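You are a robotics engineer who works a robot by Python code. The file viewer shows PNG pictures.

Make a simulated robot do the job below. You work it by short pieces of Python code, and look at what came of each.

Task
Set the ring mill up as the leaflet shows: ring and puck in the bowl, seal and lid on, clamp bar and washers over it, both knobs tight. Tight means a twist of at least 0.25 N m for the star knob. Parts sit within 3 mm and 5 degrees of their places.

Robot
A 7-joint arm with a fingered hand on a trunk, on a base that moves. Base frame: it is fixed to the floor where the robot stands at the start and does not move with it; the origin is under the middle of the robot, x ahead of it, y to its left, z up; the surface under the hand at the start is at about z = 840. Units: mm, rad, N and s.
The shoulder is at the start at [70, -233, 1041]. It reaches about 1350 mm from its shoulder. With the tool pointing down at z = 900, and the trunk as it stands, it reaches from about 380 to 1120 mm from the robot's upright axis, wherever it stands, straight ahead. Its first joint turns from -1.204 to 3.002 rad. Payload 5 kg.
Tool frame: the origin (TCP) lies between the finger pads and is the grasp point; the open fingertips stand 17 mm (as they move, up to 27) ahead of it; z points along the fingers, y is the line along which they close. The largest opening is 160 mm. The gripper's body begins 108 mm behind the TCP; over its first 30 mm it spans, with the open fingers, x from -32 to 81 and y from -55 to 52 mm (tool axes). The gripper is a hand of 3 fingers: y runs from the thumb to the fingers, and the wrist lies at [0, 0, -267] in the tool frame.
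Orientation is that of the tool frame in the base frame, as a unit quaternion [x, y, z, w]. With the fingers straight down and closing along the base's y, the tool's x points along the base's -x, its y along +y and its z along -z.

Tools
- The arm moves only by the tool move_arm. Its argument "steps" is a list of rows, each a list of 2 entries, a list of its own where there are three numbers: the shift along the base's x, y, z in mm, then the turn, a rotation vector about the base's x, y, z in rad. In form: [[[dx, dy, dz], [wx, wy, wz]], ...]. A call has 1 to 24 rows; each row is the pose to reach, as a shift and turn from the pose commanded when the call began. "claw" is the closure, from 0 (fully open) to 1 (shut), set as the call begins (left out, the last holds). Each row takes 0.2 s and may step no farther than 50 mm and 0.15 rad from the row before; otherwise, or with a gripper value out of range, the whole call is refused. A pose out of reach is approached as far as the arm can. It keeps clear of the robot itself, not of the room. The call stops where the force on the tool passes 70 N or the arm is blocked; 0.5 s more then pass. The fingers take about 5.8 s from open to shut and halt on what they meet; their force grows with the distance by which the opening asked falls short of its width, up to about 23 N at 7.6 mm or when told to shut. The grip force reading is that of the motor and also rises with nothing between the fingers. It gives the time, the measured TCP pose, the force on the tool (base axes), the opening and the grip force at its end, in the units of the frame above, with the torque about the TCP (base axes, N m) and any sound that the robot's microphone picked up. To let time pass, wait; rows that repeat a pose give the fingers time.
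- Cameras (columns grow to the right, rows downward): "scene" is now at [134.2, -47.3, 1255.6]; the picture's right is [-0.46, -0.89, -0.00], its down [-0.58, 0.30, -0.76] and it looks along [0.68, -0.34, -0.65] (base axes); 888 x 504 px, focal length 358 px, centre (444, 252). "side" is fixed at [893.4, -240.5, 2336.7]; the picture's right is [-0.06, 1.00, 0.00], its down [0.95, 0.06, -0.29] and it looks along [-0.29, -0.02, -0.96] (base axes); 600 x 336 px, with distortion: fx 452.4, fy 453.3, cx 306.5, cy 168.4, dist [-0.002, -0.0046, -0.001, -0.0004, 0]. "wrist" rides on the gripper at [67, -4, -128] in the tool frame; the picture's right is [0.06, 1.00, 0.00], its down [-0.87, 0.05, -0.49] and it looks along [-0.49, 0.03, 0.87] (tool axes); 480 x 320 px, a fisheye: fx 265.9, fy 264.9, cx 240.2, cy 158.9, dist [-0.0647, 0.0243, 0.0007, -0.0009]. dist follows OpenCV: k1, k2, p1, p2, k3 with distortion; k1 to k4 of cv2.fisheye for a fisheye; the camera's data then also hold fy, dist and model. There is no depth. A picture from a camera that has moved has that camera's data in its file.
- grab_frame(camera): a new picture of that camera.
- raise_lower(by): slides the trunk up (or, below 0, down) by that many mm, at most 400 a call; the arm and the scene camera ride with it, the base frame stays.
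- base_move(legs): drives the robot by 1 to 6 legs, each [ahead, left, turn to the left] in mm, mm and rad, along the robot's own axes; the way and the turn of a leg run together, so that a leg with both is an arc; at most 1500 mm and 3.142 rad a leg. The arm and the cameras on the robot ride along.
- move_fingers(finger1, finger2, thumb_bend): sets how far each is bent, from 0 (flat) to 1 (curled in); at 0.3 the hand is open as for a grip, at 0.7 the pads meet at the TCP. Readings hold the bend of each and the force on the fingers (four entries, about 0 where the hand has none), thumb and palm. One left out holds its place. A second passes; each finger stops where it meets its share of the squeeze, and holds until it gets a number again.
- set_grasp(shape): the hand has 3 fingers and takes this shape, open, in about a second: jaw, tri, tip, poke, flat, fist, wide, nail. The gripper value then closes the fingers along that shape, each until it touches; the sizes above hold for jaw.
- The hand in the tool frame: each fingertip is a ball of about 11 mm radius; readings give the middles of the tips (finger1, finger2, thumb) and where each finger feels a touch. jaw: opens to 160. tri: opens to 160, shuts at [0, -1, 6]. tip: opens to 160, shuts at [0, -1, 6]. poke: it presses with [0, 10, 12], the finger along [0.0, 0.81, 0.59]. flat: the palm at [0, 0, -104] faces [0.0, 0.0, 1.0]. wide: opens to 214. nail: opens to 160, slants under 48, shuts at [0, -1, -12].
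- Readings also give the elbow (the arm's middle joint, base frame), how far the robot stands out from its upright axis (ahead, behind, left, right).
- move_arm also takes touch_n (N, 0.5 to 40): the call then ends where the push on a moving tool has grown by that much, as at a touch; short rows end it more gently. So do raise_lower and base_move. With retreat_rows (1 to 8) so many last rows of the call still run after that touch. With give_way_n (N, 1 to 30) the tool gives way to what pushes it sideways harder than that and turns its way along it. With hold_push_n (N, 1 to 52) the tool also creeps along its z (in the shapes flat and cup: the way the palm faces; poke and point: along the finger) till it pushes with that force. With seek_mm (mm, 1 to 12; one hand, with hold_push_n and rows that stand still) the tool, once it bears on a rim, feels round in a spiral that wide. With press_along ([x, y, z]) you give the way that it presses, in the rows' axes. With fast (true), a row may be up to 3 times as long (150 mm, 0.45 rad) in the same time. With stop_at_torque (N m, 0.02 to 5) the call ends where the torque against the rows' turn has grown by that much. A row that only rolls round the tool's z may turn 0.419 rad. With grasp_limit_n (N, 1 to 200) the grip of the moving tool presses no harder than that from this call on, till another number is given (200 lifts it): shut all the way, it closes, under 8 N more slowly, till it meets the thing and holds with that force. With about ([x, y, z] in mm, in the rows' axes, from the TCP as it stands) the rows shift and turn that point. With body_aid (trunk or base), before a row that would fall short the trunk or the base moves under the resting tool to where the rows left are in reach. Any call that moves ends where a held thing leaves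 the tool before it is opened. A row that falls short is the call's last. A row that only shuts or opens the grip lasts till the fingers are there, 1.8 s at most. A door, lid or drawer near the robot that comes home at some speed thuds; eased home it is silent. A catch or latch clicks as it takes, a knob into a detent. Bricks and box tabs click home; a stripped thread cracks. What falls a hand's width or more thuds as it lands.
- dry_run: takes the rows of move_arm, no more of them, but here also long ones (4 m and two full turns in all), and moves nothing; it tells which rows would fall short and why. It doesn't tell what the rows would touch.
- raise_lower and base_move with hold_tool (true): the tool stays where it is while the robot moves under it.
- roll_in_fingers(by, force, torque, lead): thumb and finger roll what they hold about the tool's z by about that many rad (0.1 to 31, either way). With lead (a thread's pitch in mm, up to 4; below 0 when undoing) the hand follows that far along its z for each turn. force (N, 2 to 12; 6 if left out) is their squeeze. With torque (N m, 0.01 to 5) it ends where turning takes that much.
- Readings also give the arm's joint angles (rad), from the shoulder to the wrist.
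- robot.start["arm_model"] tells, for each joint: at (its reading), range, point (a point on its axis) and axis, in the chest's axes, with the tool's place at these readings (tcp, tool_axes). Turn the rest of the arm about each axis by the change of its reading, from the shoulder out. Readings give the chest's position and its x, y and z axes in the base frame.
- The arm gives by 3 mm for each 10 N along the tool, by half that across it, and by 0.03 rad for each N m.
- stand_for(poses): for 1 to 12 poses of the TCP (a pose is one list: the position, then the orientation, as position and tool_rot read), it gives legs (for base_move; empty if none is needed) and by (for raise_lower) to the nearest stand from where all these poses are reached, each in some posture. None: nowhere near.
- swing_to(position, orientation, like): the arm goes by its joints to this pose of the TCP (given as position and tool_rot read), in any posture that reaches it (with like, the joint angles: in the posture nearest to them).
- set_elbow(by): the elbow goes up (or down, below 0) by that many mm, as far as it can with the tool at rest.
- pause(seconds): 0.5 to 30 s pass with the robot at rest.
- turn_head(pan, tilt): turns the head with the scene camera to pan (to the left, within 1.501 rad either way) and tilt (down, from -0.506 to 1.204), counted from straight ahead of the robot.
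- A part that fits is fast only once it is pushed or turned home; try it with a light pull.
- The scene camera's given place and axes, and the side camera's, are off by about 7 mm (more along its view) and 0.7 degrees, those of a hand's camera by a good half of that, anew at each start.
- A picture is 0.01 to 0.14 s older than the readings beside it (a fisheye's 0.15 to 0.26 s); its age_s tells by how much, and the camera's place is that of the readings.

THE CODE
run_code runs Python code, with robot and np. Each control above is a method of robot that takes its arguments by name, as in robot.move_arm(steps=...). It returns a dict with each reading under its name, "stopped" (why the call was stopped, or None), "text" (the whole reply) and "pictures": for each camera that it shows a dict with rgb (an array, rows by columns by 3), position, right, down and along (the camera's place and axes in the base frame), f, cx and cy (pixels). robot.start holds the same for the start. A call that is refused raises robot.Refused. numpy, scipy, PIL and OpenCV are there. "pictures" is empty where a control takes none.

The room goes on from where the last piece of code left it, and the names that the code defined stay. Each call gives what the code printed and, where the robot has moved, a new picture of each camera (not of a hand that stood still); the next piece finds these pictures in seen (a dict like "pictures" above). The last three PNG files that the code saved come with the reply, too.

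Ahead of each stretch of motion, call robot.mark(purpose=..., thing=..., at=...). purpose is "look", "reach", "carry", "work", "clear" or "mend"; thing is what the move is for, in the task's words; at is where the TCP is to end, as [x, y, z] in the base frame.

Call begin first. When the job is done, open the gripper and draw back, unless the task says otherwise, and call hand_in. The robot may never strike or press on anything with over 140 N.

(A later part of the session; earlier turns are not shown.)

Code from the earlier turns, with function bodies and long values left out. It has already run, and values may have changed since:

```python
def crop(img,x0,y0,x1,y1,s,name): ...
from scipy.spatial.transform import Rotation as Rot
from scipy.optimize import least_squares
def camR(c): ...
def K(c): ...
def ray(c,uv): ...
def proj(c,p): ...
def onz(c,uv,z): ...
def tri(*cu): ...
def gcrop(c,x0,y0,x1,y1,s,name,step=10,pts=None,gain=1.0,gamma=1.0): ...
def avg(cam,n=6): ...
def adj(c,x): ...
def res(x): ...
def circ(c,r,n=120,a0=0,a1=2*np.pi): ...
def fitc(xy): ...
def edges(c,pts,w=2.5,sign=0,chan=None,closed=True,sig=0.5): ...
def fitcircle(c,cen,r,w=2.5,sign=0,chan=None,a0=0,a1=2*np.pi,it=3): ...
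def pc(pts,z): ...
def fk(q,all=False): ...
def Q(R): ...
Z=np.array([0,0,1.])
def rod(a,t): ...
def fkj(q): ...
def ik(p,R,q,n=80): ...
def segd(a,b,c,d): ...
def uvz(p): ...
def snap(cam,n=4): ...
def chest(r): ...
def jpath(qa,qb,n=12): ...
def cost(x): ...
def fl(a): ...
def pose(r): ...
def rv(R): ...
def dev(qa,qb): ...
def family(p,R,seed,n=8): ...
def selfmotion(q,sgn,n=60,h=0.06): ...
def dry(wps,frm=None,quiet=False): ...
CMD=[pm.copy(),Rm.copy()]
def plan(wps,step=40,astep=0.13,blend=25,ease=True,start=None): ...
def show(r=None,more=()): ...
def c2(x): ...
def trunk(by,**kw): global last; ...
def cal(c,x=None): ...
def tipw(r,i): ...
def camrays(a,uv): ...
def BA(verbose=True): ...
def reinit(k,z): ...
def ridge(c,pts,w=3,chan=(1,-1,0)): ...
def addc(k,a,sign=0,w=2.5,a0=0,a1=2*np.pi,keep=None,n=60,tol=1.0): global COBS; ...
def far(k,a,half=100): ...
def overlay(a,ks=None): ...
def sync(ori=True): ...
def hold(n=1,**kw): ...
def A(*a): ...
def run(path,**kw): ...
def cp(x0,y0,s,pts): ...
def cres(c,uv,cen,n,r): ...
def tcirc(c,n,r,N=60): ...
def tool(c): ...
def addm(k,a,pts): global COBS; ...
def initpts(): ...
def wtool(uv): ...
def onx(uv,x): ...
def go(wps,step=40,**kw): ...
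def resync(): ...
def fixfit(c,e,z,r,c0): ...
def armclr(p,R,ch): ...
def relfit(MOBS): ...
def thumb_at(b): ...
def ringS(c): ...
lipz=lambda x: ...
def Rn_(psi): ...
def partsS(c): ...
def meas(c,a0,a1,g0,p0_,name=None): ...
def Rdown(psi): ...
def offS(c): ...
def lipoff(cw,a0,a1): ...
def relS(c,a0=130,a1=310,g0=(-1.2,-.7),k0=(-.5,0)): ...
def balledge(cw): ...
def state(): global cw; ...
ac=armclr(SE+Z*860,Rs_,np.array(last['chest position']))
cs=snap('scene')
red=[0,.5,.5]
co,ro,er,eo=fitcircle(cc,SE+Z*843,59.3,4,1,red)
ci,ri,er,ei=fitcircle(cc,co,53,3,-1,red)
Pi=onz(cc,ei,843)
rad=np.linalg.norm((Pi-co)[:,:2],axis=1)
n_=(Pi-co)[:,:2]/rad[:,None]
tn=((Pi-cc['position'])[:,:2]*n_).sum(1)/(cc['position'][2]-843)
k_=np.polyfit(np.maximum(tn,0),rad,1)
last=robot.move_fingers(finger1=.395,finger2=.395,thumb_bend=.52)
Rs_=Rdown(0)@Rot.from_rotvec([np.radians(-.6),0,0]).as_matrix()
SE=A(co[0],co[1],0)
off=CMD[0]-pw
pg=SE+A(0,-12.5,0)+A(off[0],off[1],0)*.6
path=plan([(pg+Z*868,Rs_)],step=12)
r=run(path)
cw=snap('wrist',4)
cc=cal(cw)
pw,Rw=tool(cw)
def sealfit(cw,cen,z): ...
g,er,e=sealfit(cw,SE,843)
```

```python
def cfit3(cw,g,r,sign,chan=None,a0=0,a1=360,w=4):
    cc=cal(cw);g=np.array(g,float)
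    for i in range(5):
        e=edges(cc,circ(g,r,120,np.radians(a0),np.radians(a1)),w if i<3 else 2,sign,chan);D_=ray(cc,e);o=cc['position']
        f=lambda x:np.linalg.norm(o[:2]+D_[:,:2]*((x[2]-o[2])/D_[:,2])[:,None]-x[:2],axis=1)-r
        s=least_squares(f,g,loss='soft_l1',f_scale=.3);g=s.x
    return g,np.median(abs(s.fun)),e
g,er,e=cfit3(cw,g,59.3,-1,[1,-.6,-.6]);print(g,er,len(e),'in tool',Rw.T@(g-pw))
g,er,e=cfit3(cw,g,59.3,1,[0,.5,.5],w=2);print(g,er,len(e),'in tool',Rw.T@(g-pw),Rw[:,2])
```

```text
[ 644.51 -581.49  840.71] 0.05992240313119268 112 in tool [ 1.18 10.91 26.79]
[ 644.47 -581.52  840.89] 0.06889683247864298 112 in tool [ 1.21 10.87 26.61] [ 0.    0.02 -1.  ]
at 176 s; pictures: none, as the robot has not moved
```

```python
pA=CMD[0].copy();RA=CMD[1].copy();sh=A(-1.1,-1.8,0)
r=run([(pA+sh*.7-Z*3,RA),(pA+sh-Z*6,RA),(pA+sh-Z*7.6,RA),(pA+sh-Z*8.8,RA),(pA+sh-Z*9.8,RA),(pA+sh-Z*10.8,RA),(pA+sh-Z*11.8,RA)],touch_n=2.5);show(r,('finger forces','fingertips'))
def sealtool(name='a.png',z=None):
    global cw,g
    cw=snap('wrist',4);pw,Rw=tool(cw)
    g,er,e=cfit3(cw,g if z is None else pw+Rw@z,59.3,-1,[1,-.6,-.6],w=6);print(g,round(er,2),len(e),'in tool',Rw.T@(g-pw))
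    gcrop(cw,100,20,400,240,4,name,step=20,pts=e);return Rw.T@(g-pw)
st=sealtool()
```

```text
stop: stopped in row 6: the force on the tool changed by as much as was asked; the commanded pose now lies on the row's line, as far along as the tool got | p [ 643.  -595.1  860.3] cmd [ 643.  -595.1  860.3] psi 0.2 z [0.006, 0.016, -1.0] | F [-0.1, 0.2, 0.5] M [-0.03, -0.03, 0.03] w 101.4 g 0.0 | q [2.142, 0.293, -2.265, 1.363, -1.175, 0.642, 0.213] chest z 1040.5 ('finger forces', [0.1, 0.0, 0.1, 0.0, 0.0, 0.0]) ('fingertips', [[14.9, 72.1, 5.7], [-14.9, 72.1, 6.6], [-0.4, -42.7, 2.7]])
    {"joints allow a turn about the tool's z of": [2.793, -3.316], 'stops so far': 1, 'stopped in row 6': "the force on the tool changed by as much as was asked; the commanded pose now lies on the row's line, as far along as the tool got"}
[ 643.85 -579.69  842.19] 0.05 102 in tool [-0.08 13.91 17.13]
at 177 s; pictures: scene, wrist, side, a.png
```

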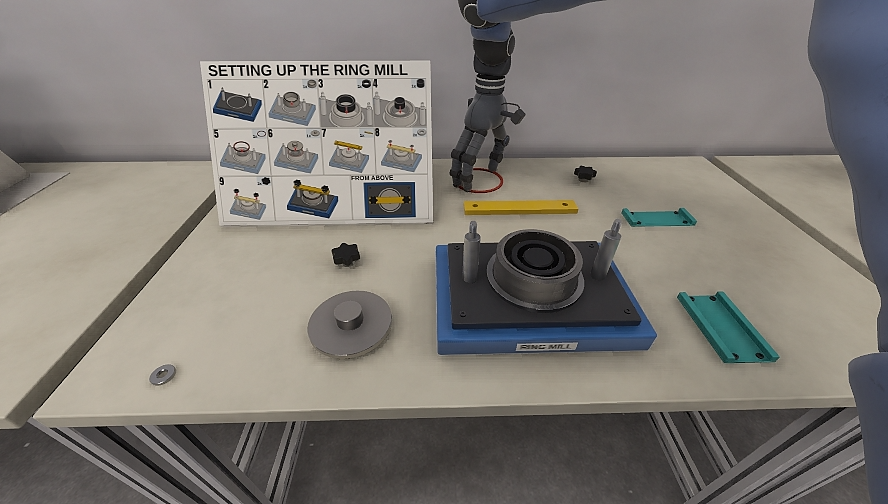

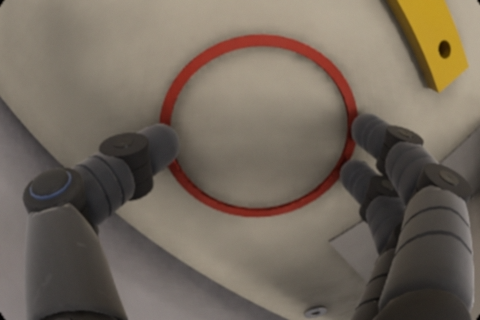

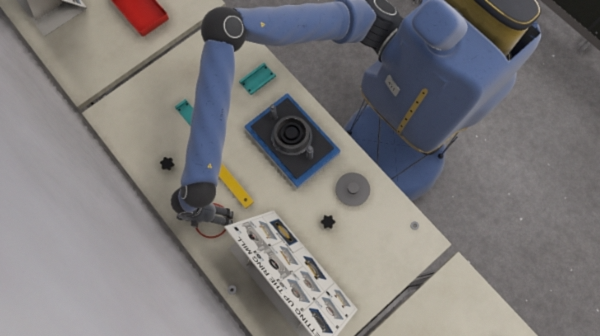

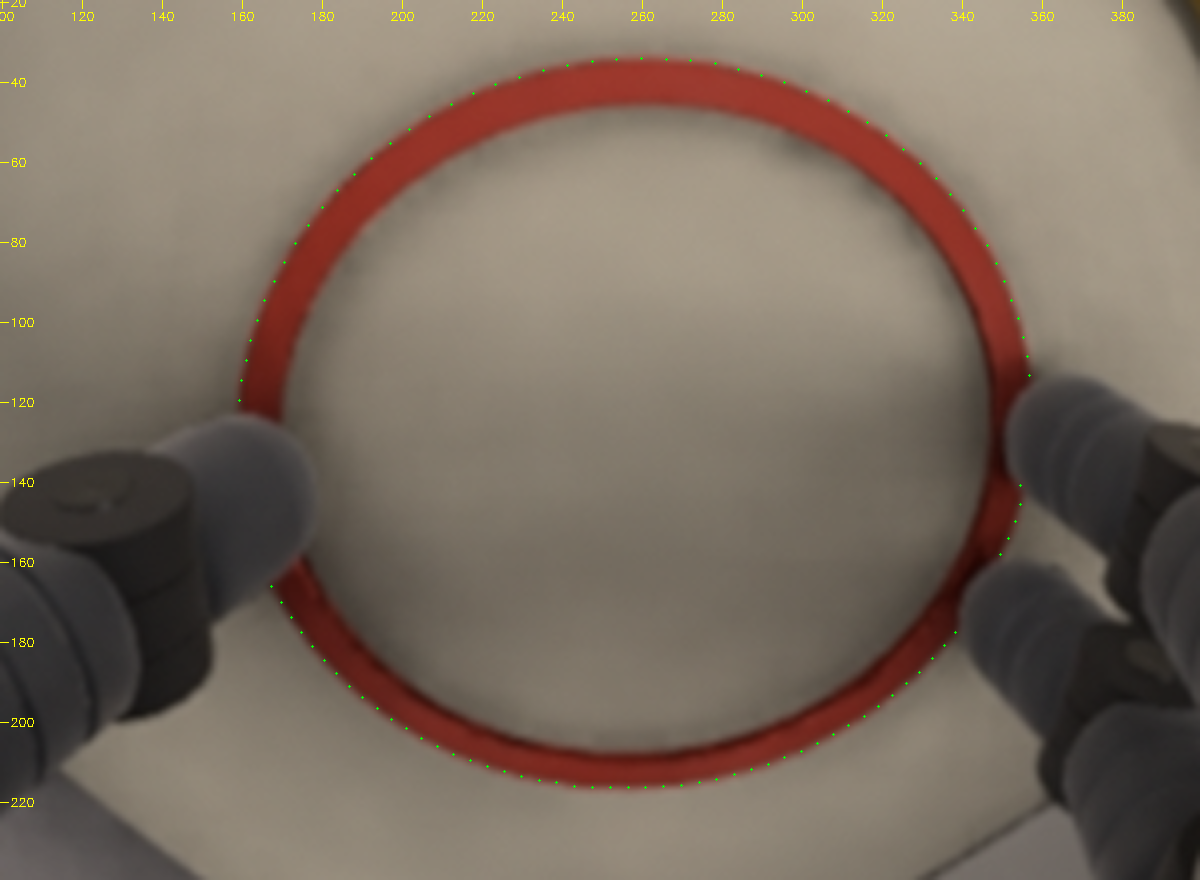

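```python
pA=CMD[0].copy();RA=CMD[1].copy()
r=run([(pA-Z*1.0,RA)],grasp_limit_n=12);show(r,('finger forces','fingertips'))
last=robot.move_fingers(thumb_bend=.60);show(last,('finger forces','fingertips','bend'))
st=sealtool()
```

```text
stop: None | p [ 643.1 -594.6  860.7] cmd [ 643.  -595.1  859.3] psi 0.2 z [0.004, 0.014, -1.0] | F [-0.3, 0.5, 3.4] M [-0.09, -0.01, -0.03] w 103.6 g 1.6 | q [2.142, 0.293, -2.265, 1.363, -1.175, 0.639, 0.215] chest z 1040.6 ('finger forces', [0.1, 0.0, 0.0, 0.0, 2.5, 0.0]) ('fingertips', [[14.9, 72.1, 5.7], [-14.9, 72.1, 6.6], [0.3, -45.9, 4.5]])
    {'touch': [None, None, [-0.4, -46.0, 16.1]], "joints allow a turn about the tool's z of": [2.793, -3.316], 'stops so far': 1}
stop: None | p [ 643.1 -595.3  860.3] cmd [ 643.  -595.1  859.3] psi 0.2 z [0.006, 0.012, -1.0] | F [0.1, -1.1, 3.5] M [-0.12, 0.03, 0.03] w 95.8 g 1.8 | q [2.142, 0.293, -2.265, 1.363, -1.175, 0.639, 0.215] chest z 1040.6 ('finger forces', [0.2, 0.0, 0.1, 0.0, 3.9, 0.1]) ('fingertips', [[14.9, 72.1, 5.7], [-15.1, 72.9, 6.3], [0.2, -37.3, 3.8]]) ('bend', [0.39, 0.39, 0.56])
    {'mean force': [-0.18, -1.06, 2.37], 'touch': [[9.6, 75.9, 17.7], None, [1.2, -39.2, 15.5]], 'stops so far': 1}
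[ 643.61 -575.3   842.57] 0.05 98 in tool [-0.46 19.99 16.73]
at 179 s; pictures: scene, wrist, side, a.png
```

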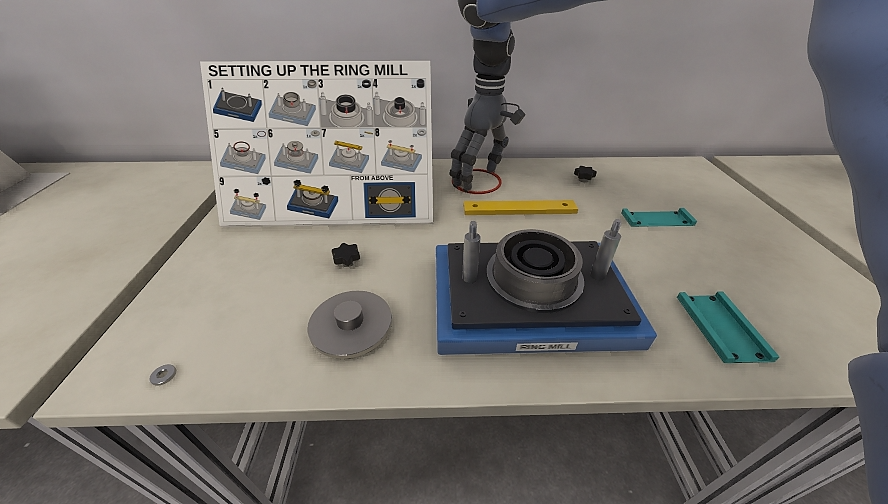

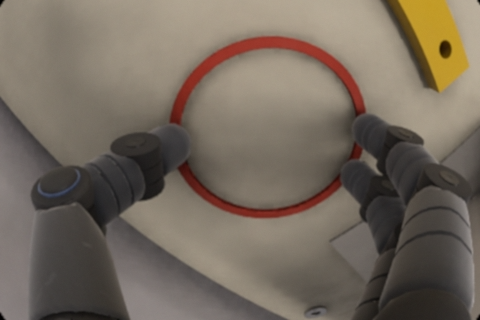

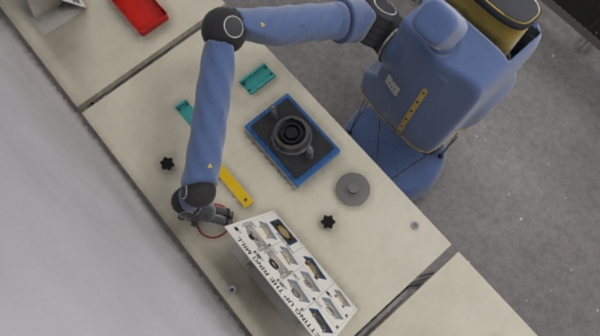

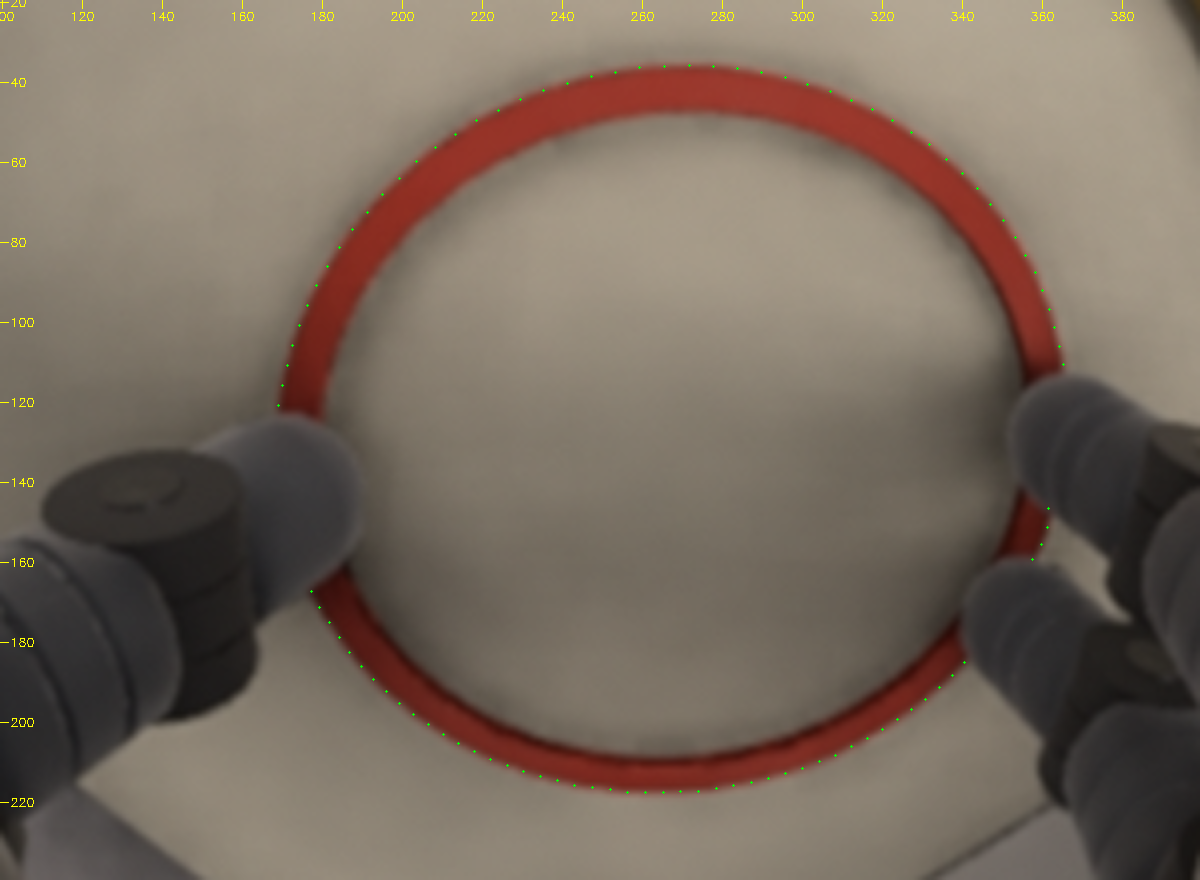

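```python
def now():
    global last
    rr_=robot.grab_frame(camera='wrist')
    if 'position' in rr_: last=rr_
    return rr_
rr_=now();print(rr_['text'])
st=sealtool()
```

```text
taken
[ 643.61 -575.29  842.58] 0.07 97 in tool [-0.46 20.01 16.73]
at 179 s; pictures: a.png
```

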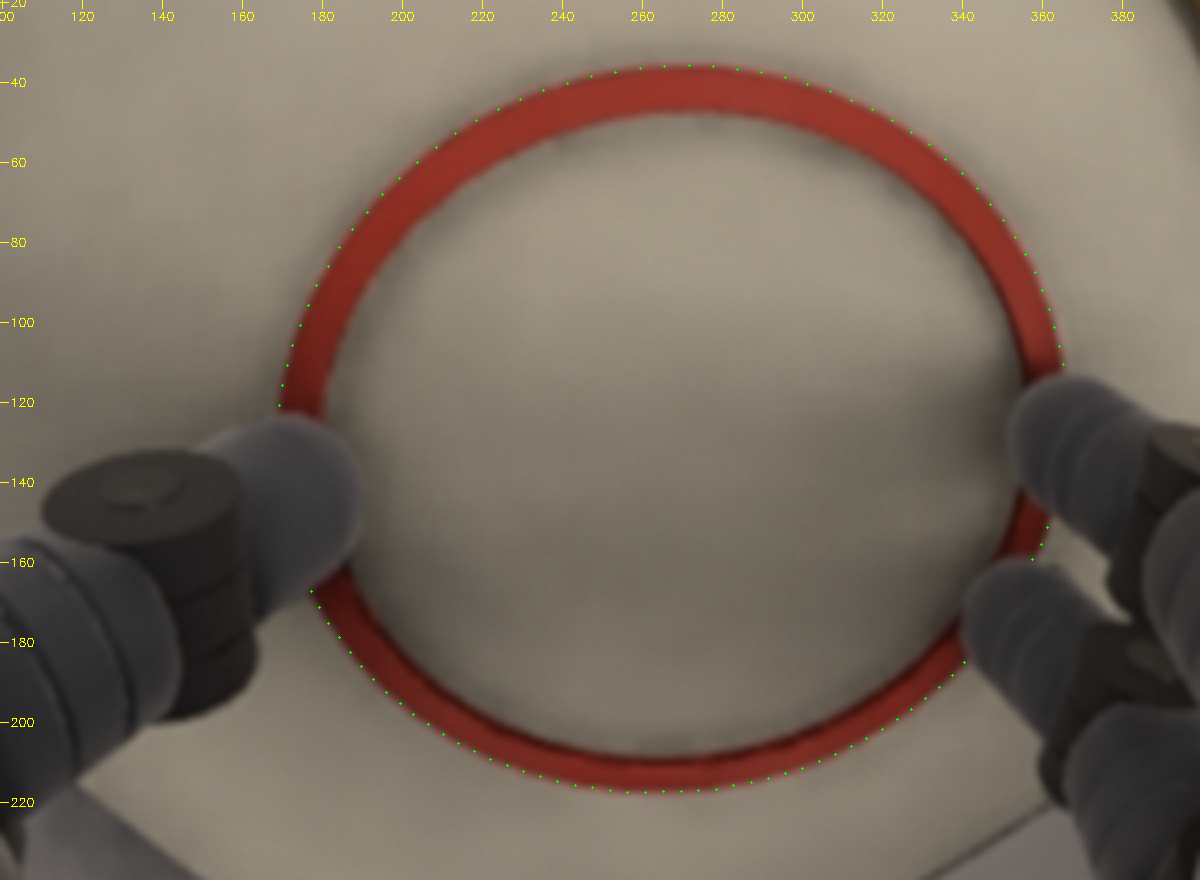

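```python
last=robot.pause(seconds=1.0);show(last,('finger forces','fingertips','bend'))
st=sealtool()
```

```text
stop: None | p [ 643.1 -595.3  860.3] cmd [ 643.  -595.1  859.3] psi 0.2 z [0.006, 0.012, -1.0] | F [-0.8, -2.1, 3.1] M [-0.12, -0.02, -0.02] w 95.9 g 2.1 | q [2.14, 0.293, -2.265, 1.363, -1.175, 0.639, 0.215] chest z 1040.6 ('finger forces', [0.0, 0.3, 0.0, 0.0, 3.6, 0.0]) ('fingertips', [[15.3, 73.1, 5.6], [-15.1, 72.9, 6.3], [0.2, -37.3, 3.8]]) ('bend', [0.39, 0.39, 0.56])
    {'mean force': [-0.13, -1.62, 2.94], 'touch': [None, None, [0.5, -37.6, 15.6]], 'stops so far': 1}
[ 643.59 -574.8   842.46] 0.06 97 in tool [-0.46 20.39 16.86]
at 180 s; pictures: scene, wrist, side, a.png
```

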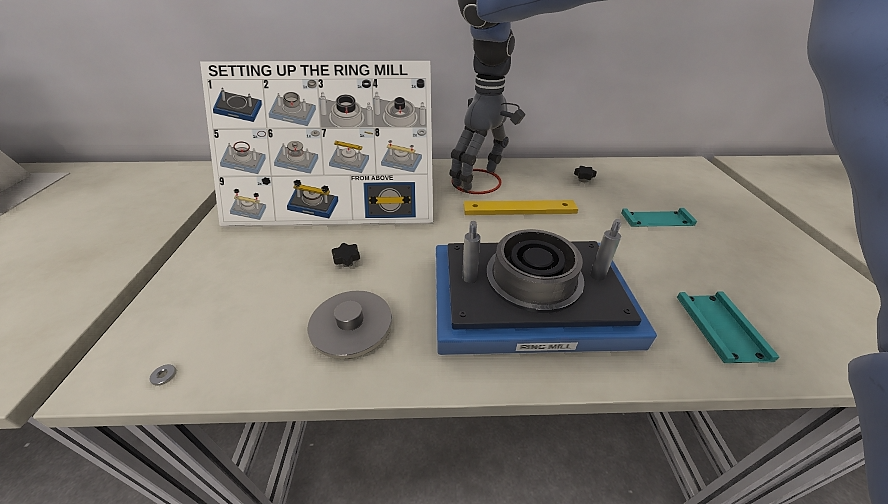

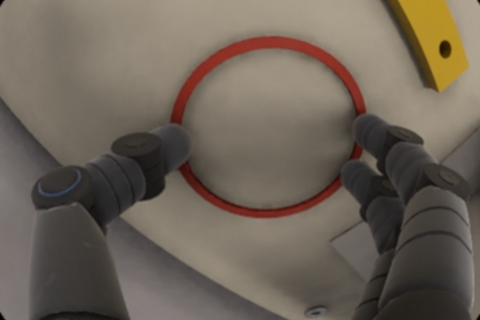

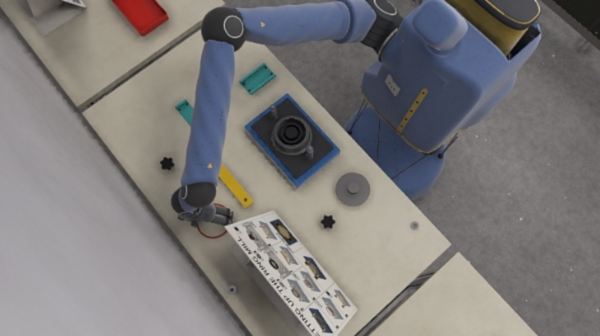

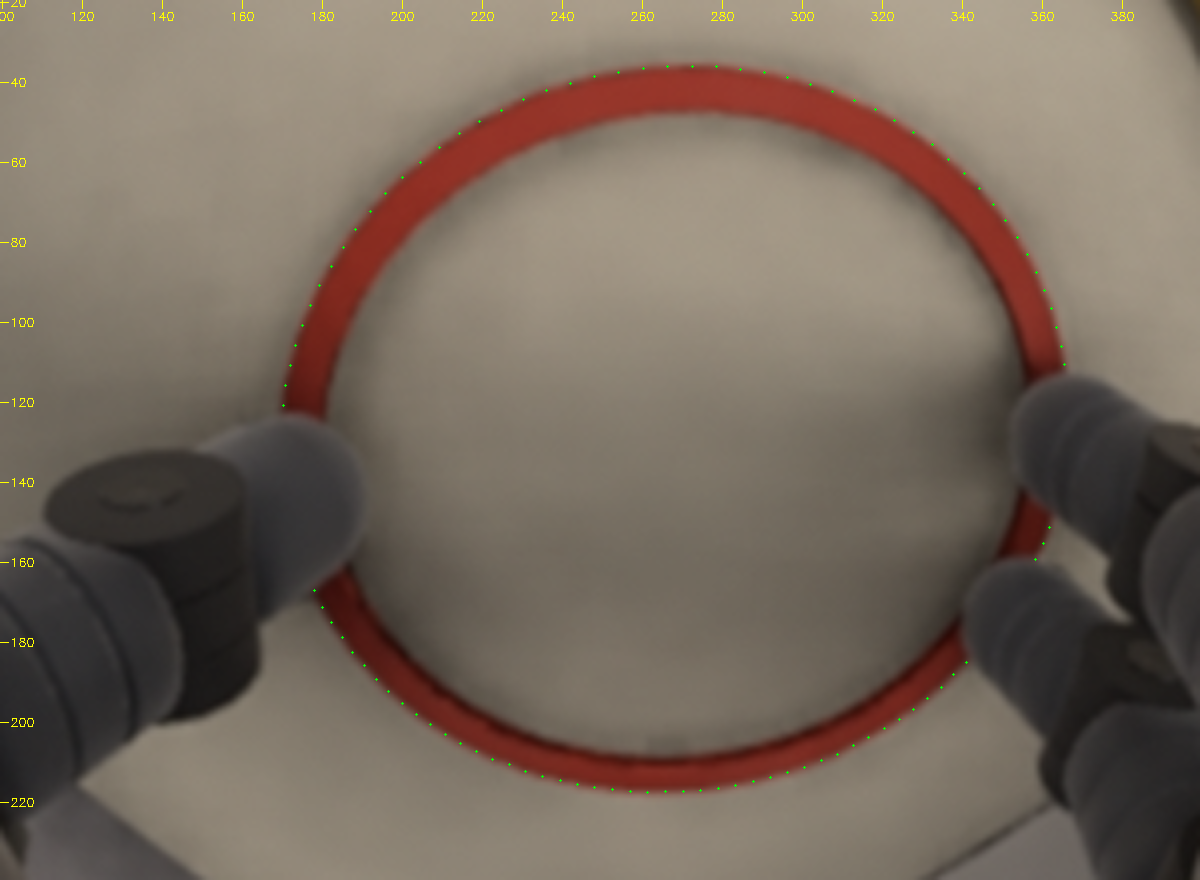

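```python
last=robot.move_fingers(finger1=.43,finger2=.43,thumb_bend=.60);show(last,('finger forces','fingertips','bend'))
st=sealtool()
```

```text
stop: None | p [ 643.2 -593.7  858.9] cmd [ 643.  -595.1  859.3] psi 0.2 z [0.006, 0.014, -1.0] | F [-0.4, -0.1, 1.1] M [-0.01, -0.01, -0.01] w 77.8 g 0.1 | q [2.14, 0.293, -2.265, 1.363, -1.175, 0.641, 0.215] chest z 1040.5 ('finger forces', [0.0, 0.0, 0.0, 0.1, 0.1, 0.0]) ('fingertips', [[15.0, 63.1, 6.6], [-15.3, 64.0, 7.1], [0.3, -27.6, 3.5]]) ('bend', [0.44, 0.43, 0.6])
    {'mean force': [-0.13, -1.39, 3.23], 'stops so far': 1}
[ 649.43 -558.92  842.81] 0.1 89 in tool [-6.06 34.53 16.26]
at 181 s; pictures: scene, wrist, side, a.png
```

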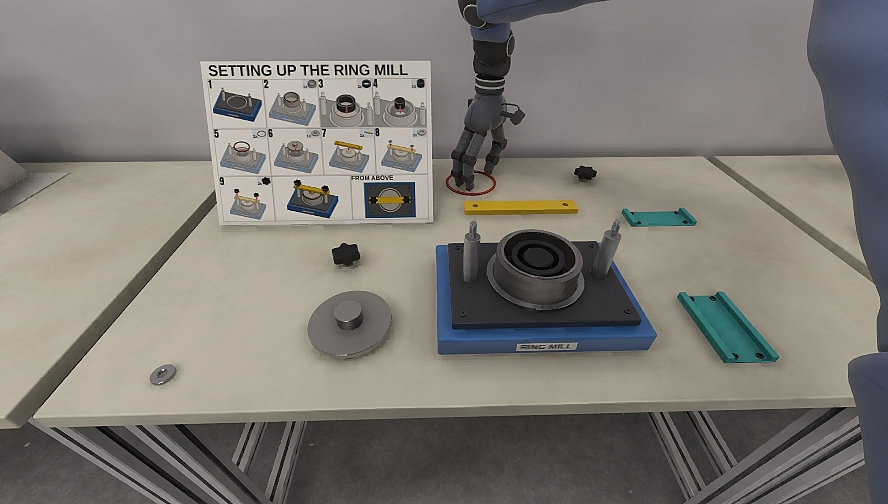

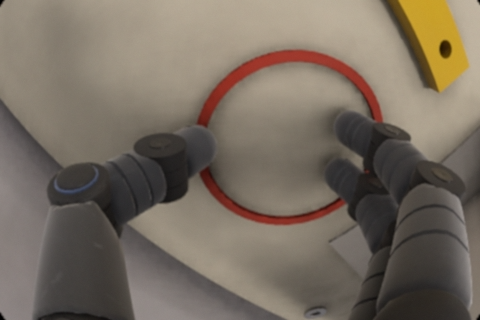

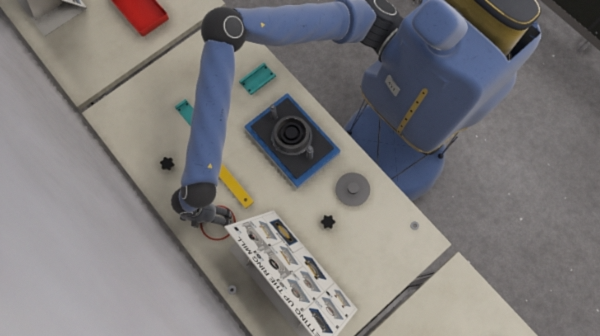

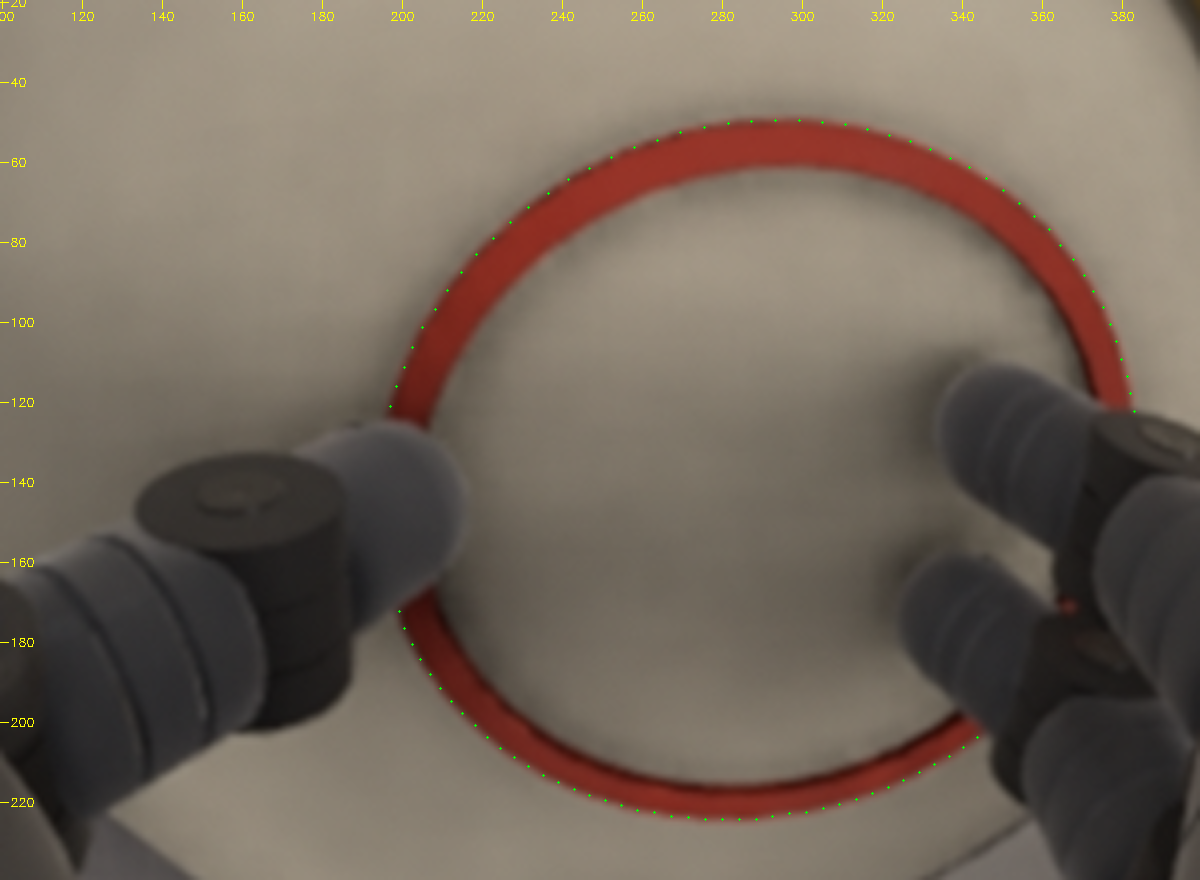

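```python
SE=A(g[0],g[1],0)
robot.mark(purpose='mend',thing='seal',at=[SE[0],SE[1],860])
pA=CMD[0].copy()
r=run(plan([(pA+Z*12,Rdown(0)),(SE+A(0,-2,882),Rdown(0))],step=14,blend=4));show(r)
last=robot.set_grasp(shape='nail');show(last,('fingertips','bend'))
cw=snap('wrist',4);cs=snap('scene',6)
gcrop(cw,0,60,480,260,2.5,'a.png',step=20,gamma=.7);gcrop(cs,425,110,525,200,11,'b.png',gamma=.7)
```

```text
stop: None | p [ 651.3 -561.   881.2] cmd [ 649.43 -560.92  882.  ] psi 0.2 z [0.002, 0.004, -1.0] | F [0.8, -0.3, -1.0] M [-0.02, 0.03, -0.01] w 82.2 g 0.1 | q [2.166, 0.283, -2.227, 1.407, -1.199, 0.634, 0.262] chest z 1040.5
    {"joints allow a turn about the tool's z of": [2.793, -3.491], 'stops so far': 1}
stop: None | p [ 651.3 -561.   881. ] cmd [ 649.43 -560.92  882.  ] psi 0.2 z [0.002, 0.006, -1.0] | F [0.1, -1.0, -0.4] M [0.0, 0.0, 0.03] w 159.2 g 0.0 | q [2.166, 0.283, -2.227, 1.407, -1.199, 0.634, 0.262] chest z 1040.5 ('fingertips', [[14.7, 89.1, 7.0], [-14.8, 88.4, 6.9], [0.4, -90.0, 6.6]]) ('bend', [0.31, 0.31, 0.31])
    {'stops so far': 1}
at 184 s; pictures: scene, wrist, side, a.png, b.png
```

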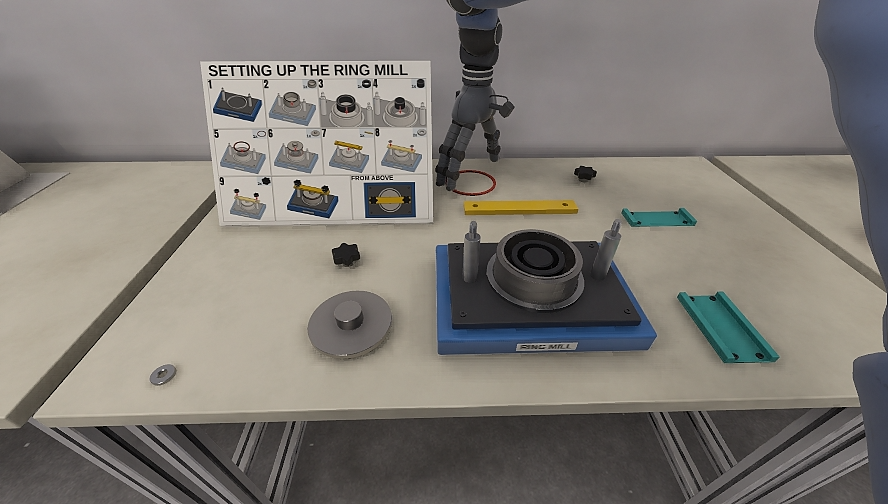

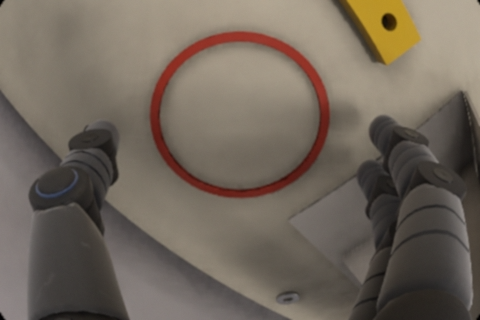

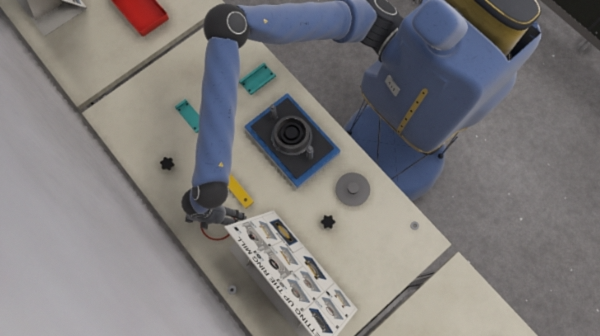

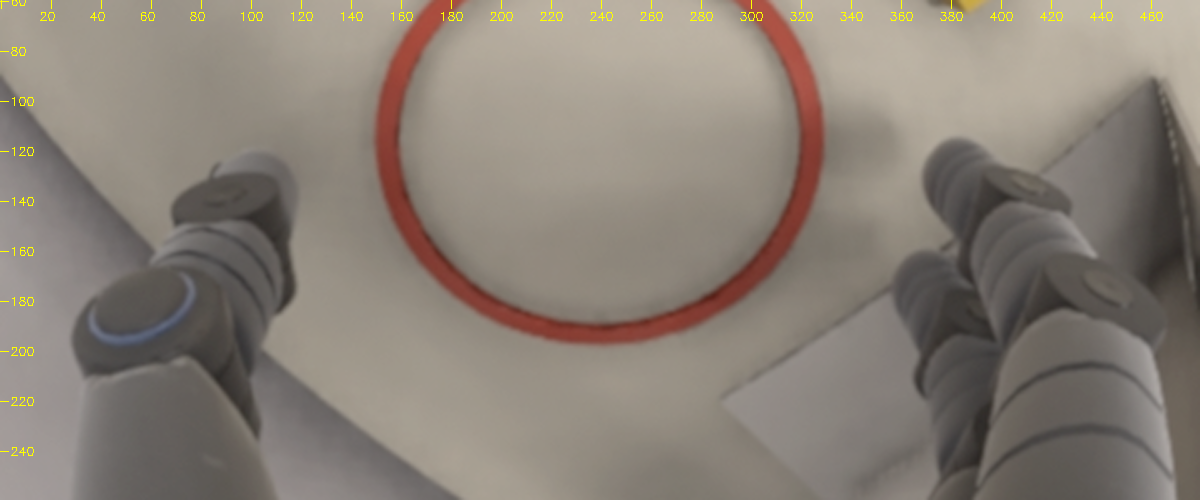

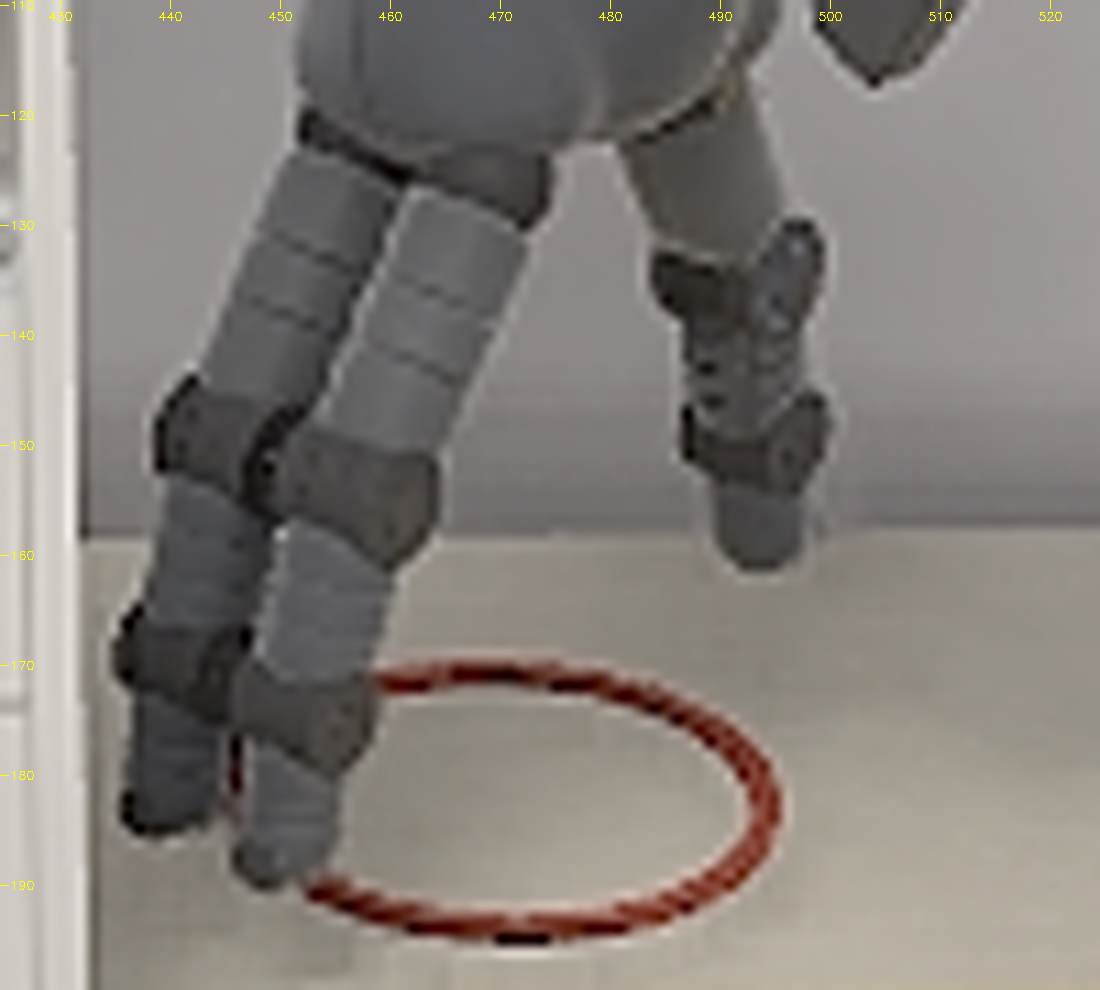

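```python
g,er,e=cfit3(cw,A(SE[0],SE[1],843),59.3,-1,[1,-.6,-.6],w=6);pw,Rw=tool(cw);print(g,Rw.T@(g-pw))
robot.mark(purpose='reach',thing='seal',at=[SE[0],SE[1]-55,845])
r=run(plan([(SE+A(0,-54,872),Rdown(0))],step=3.2),claw=0.87,grasp_limit_n=12);show(r,('fingertips','bend'))
cw=snap('wrist',6);cs=snap('scene',6)
gcrop(cw,140,80,340,240,6,'a.png',step=20,gamma=.7);gcrop(cs,440,110,540,200,11,'b.png',gamma=.7)
```

```text
[ 649.48 -560.35  843.44] [-0.01  1.34 38.12]
stop: None | p [ 649.4 -613.   870.4] cmd [ 649.43 -612.92  872.  ] psi 0.2 z [0.002, 0.006, -1.0] | F [0.6, 0.2, -0.2] M [0.0, 0.01, 0.02] w 21.9 g 0.0 | q [2.138, 0.276, -2.274, 1.3, -1.201, 0.66, 0.162] chest z 1040.5 ('fingertips', [[15.0, 20.6, -11.9], [-15.4, 20.2, -12.5], [-0.2, -23.2, -14.3]]) ('bend', [0.7, 0.7, 0.55])
    {"joints allow a turn about the tool's z of": [2.967, -3.316], 'stops so far': 1}
at 188 s; pictures: scene, wrist, side, a.png, b.png
```

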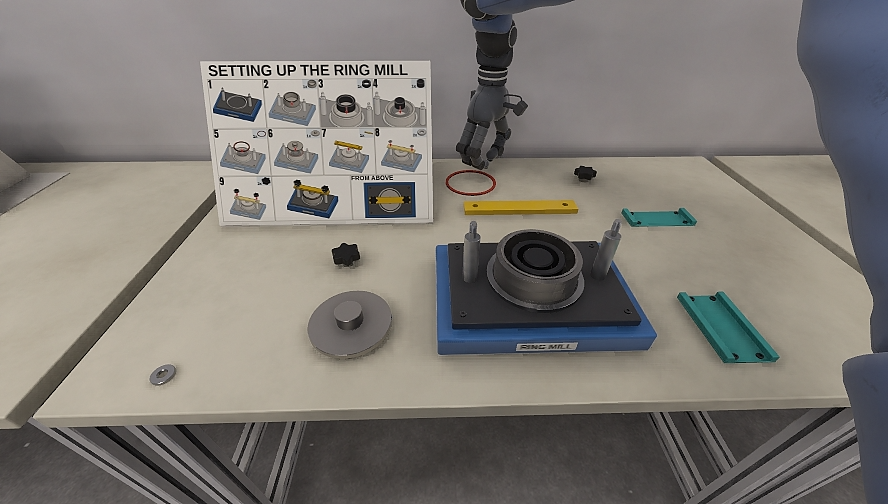

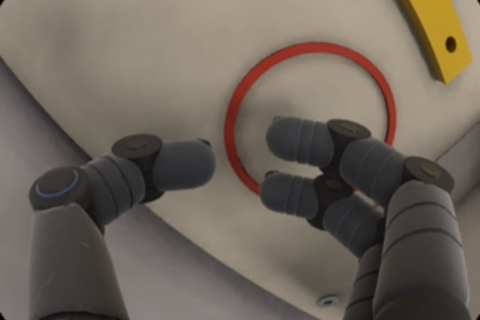

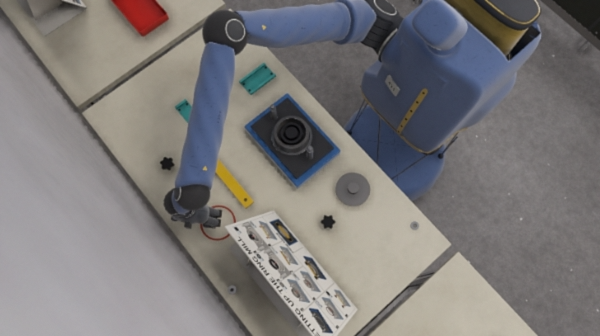

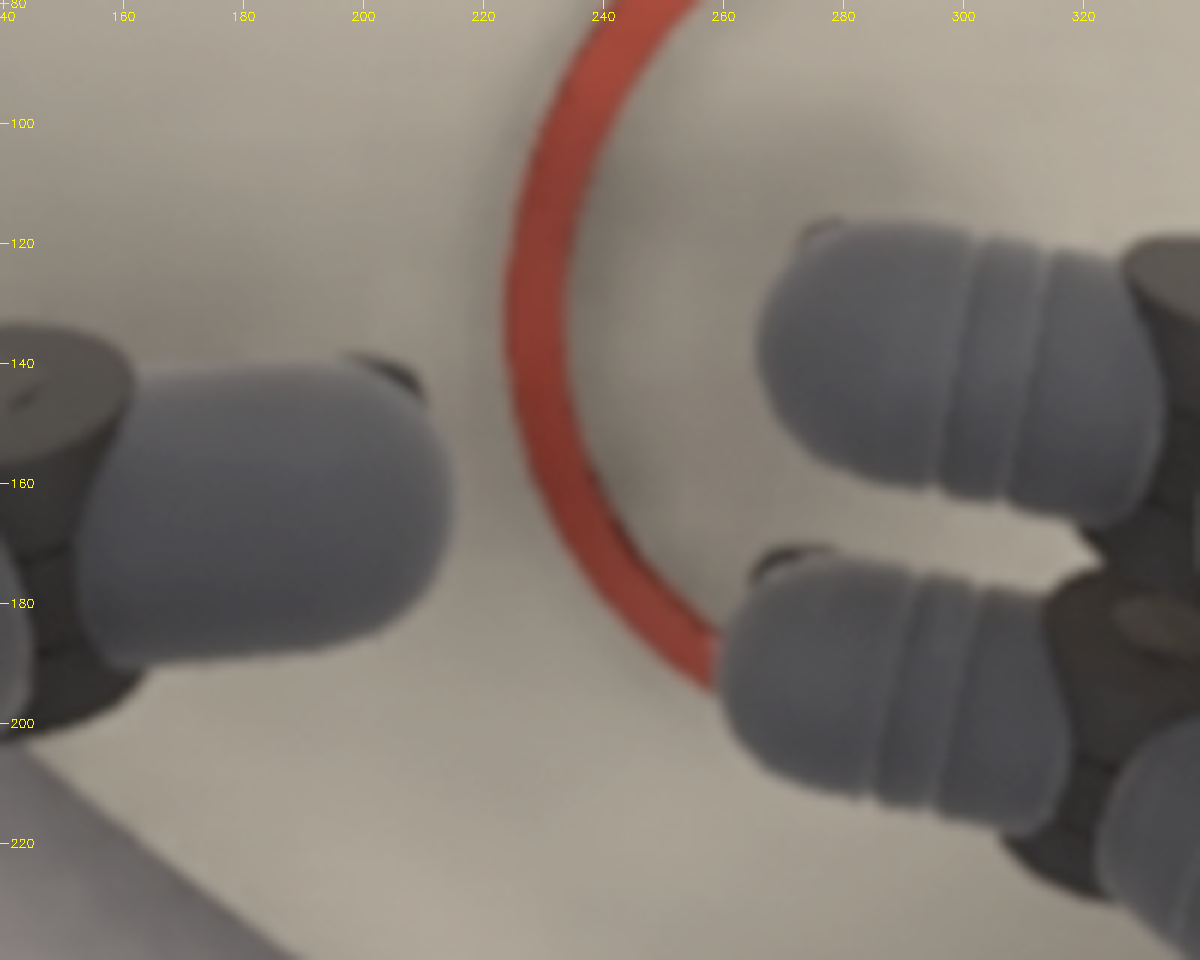

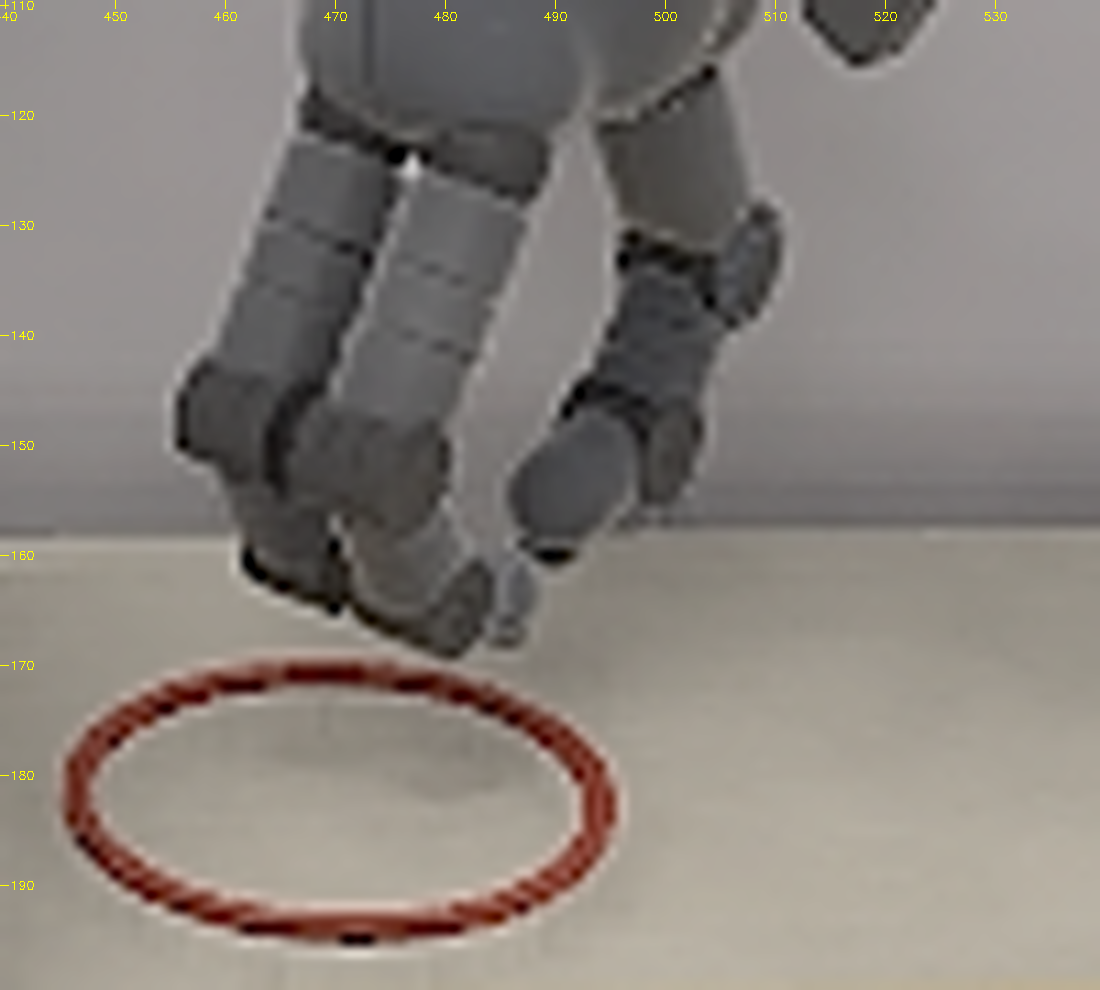

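```python
pw,Rw=tool(cw);g,er,e=cfit3(cw,g,59.3,-1,[1,-.6,-.6],a0=110,a1=330,w=5);st=Rw.T@(g-pw);print(st)
resync();pA=CMD[0].copy();RA=Rdown(0)
sh=(g-pw)-A(0,53,0);h=-sh[2]+3+1.5;sh[2]=0;print(sh,h)
r=run([(pA+sh*.5-Z*8,RA),(pA+sh-Z*(h-12),RA),(pA+sh-Z*(h-5),RA)])
r=run([(pA+sh-Z*(h+k),RA) for k in(-3,-1.5,0,1,2,3,4)],touch_n=3);show(r,('finger forces','fingertips'))
cw=snap('wrist',4);pw,Rw=tool(cw);g,er,e=cfit3(cw,g,59.3,-1,[1,-.6,-.6],a0=110,a1=360,w=5);st=Rw.T@(g-pw);print(st)
gcrop(cw,140,40,440,280,4,'a.png',step=20,gamma=.7,pts=e)
```

```text
[-0.25 50.99 29.  ]
[ 0.17 -1.87  0.  ] 33.25011589834719
stop: stopped in row 6: the force on the tool changed by as much as was asked; the commanded pose now lies on the row's line, as far along as the tool got | p [ 649.3 -613.9  839.2] cmd [ 649.3 -613.9  839.2] psi -0.2 z [0.004, -0.006, -1.0] | F [-0.4, 0.6, 2.3] M [0.05, -0.03, 0.0] w 21.2 g 0.1 | q [2.108, 0.283, -2.279, 1.321, -1.168, 0.618, 0.199] chest z 1040.2 ('finger forces', [1.3, 1.2, 0.0, 0.0, 0.0, 0.1]) ('fingertips', [[15.0, 20.6, -11.9], [-15.4, 20.2, -12.5], [-0.2, -23.2, -14.3]])
    {'touch': [[16.9, 18.9, -1.6], [-13.3, 19.5, -0.9], None], "joints allow a turn about the tool's z of": [2.793, -3.316], 'stops so far': 1, 'stopped in row 6': "the force on the tool changed by as much as was asked; the commanded pose now lies on the row's line, as far along as the tool got"}
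[ 0.71 53.4  -4.88]
at 190 s; pictures: scene, wrist, side, a.png
```

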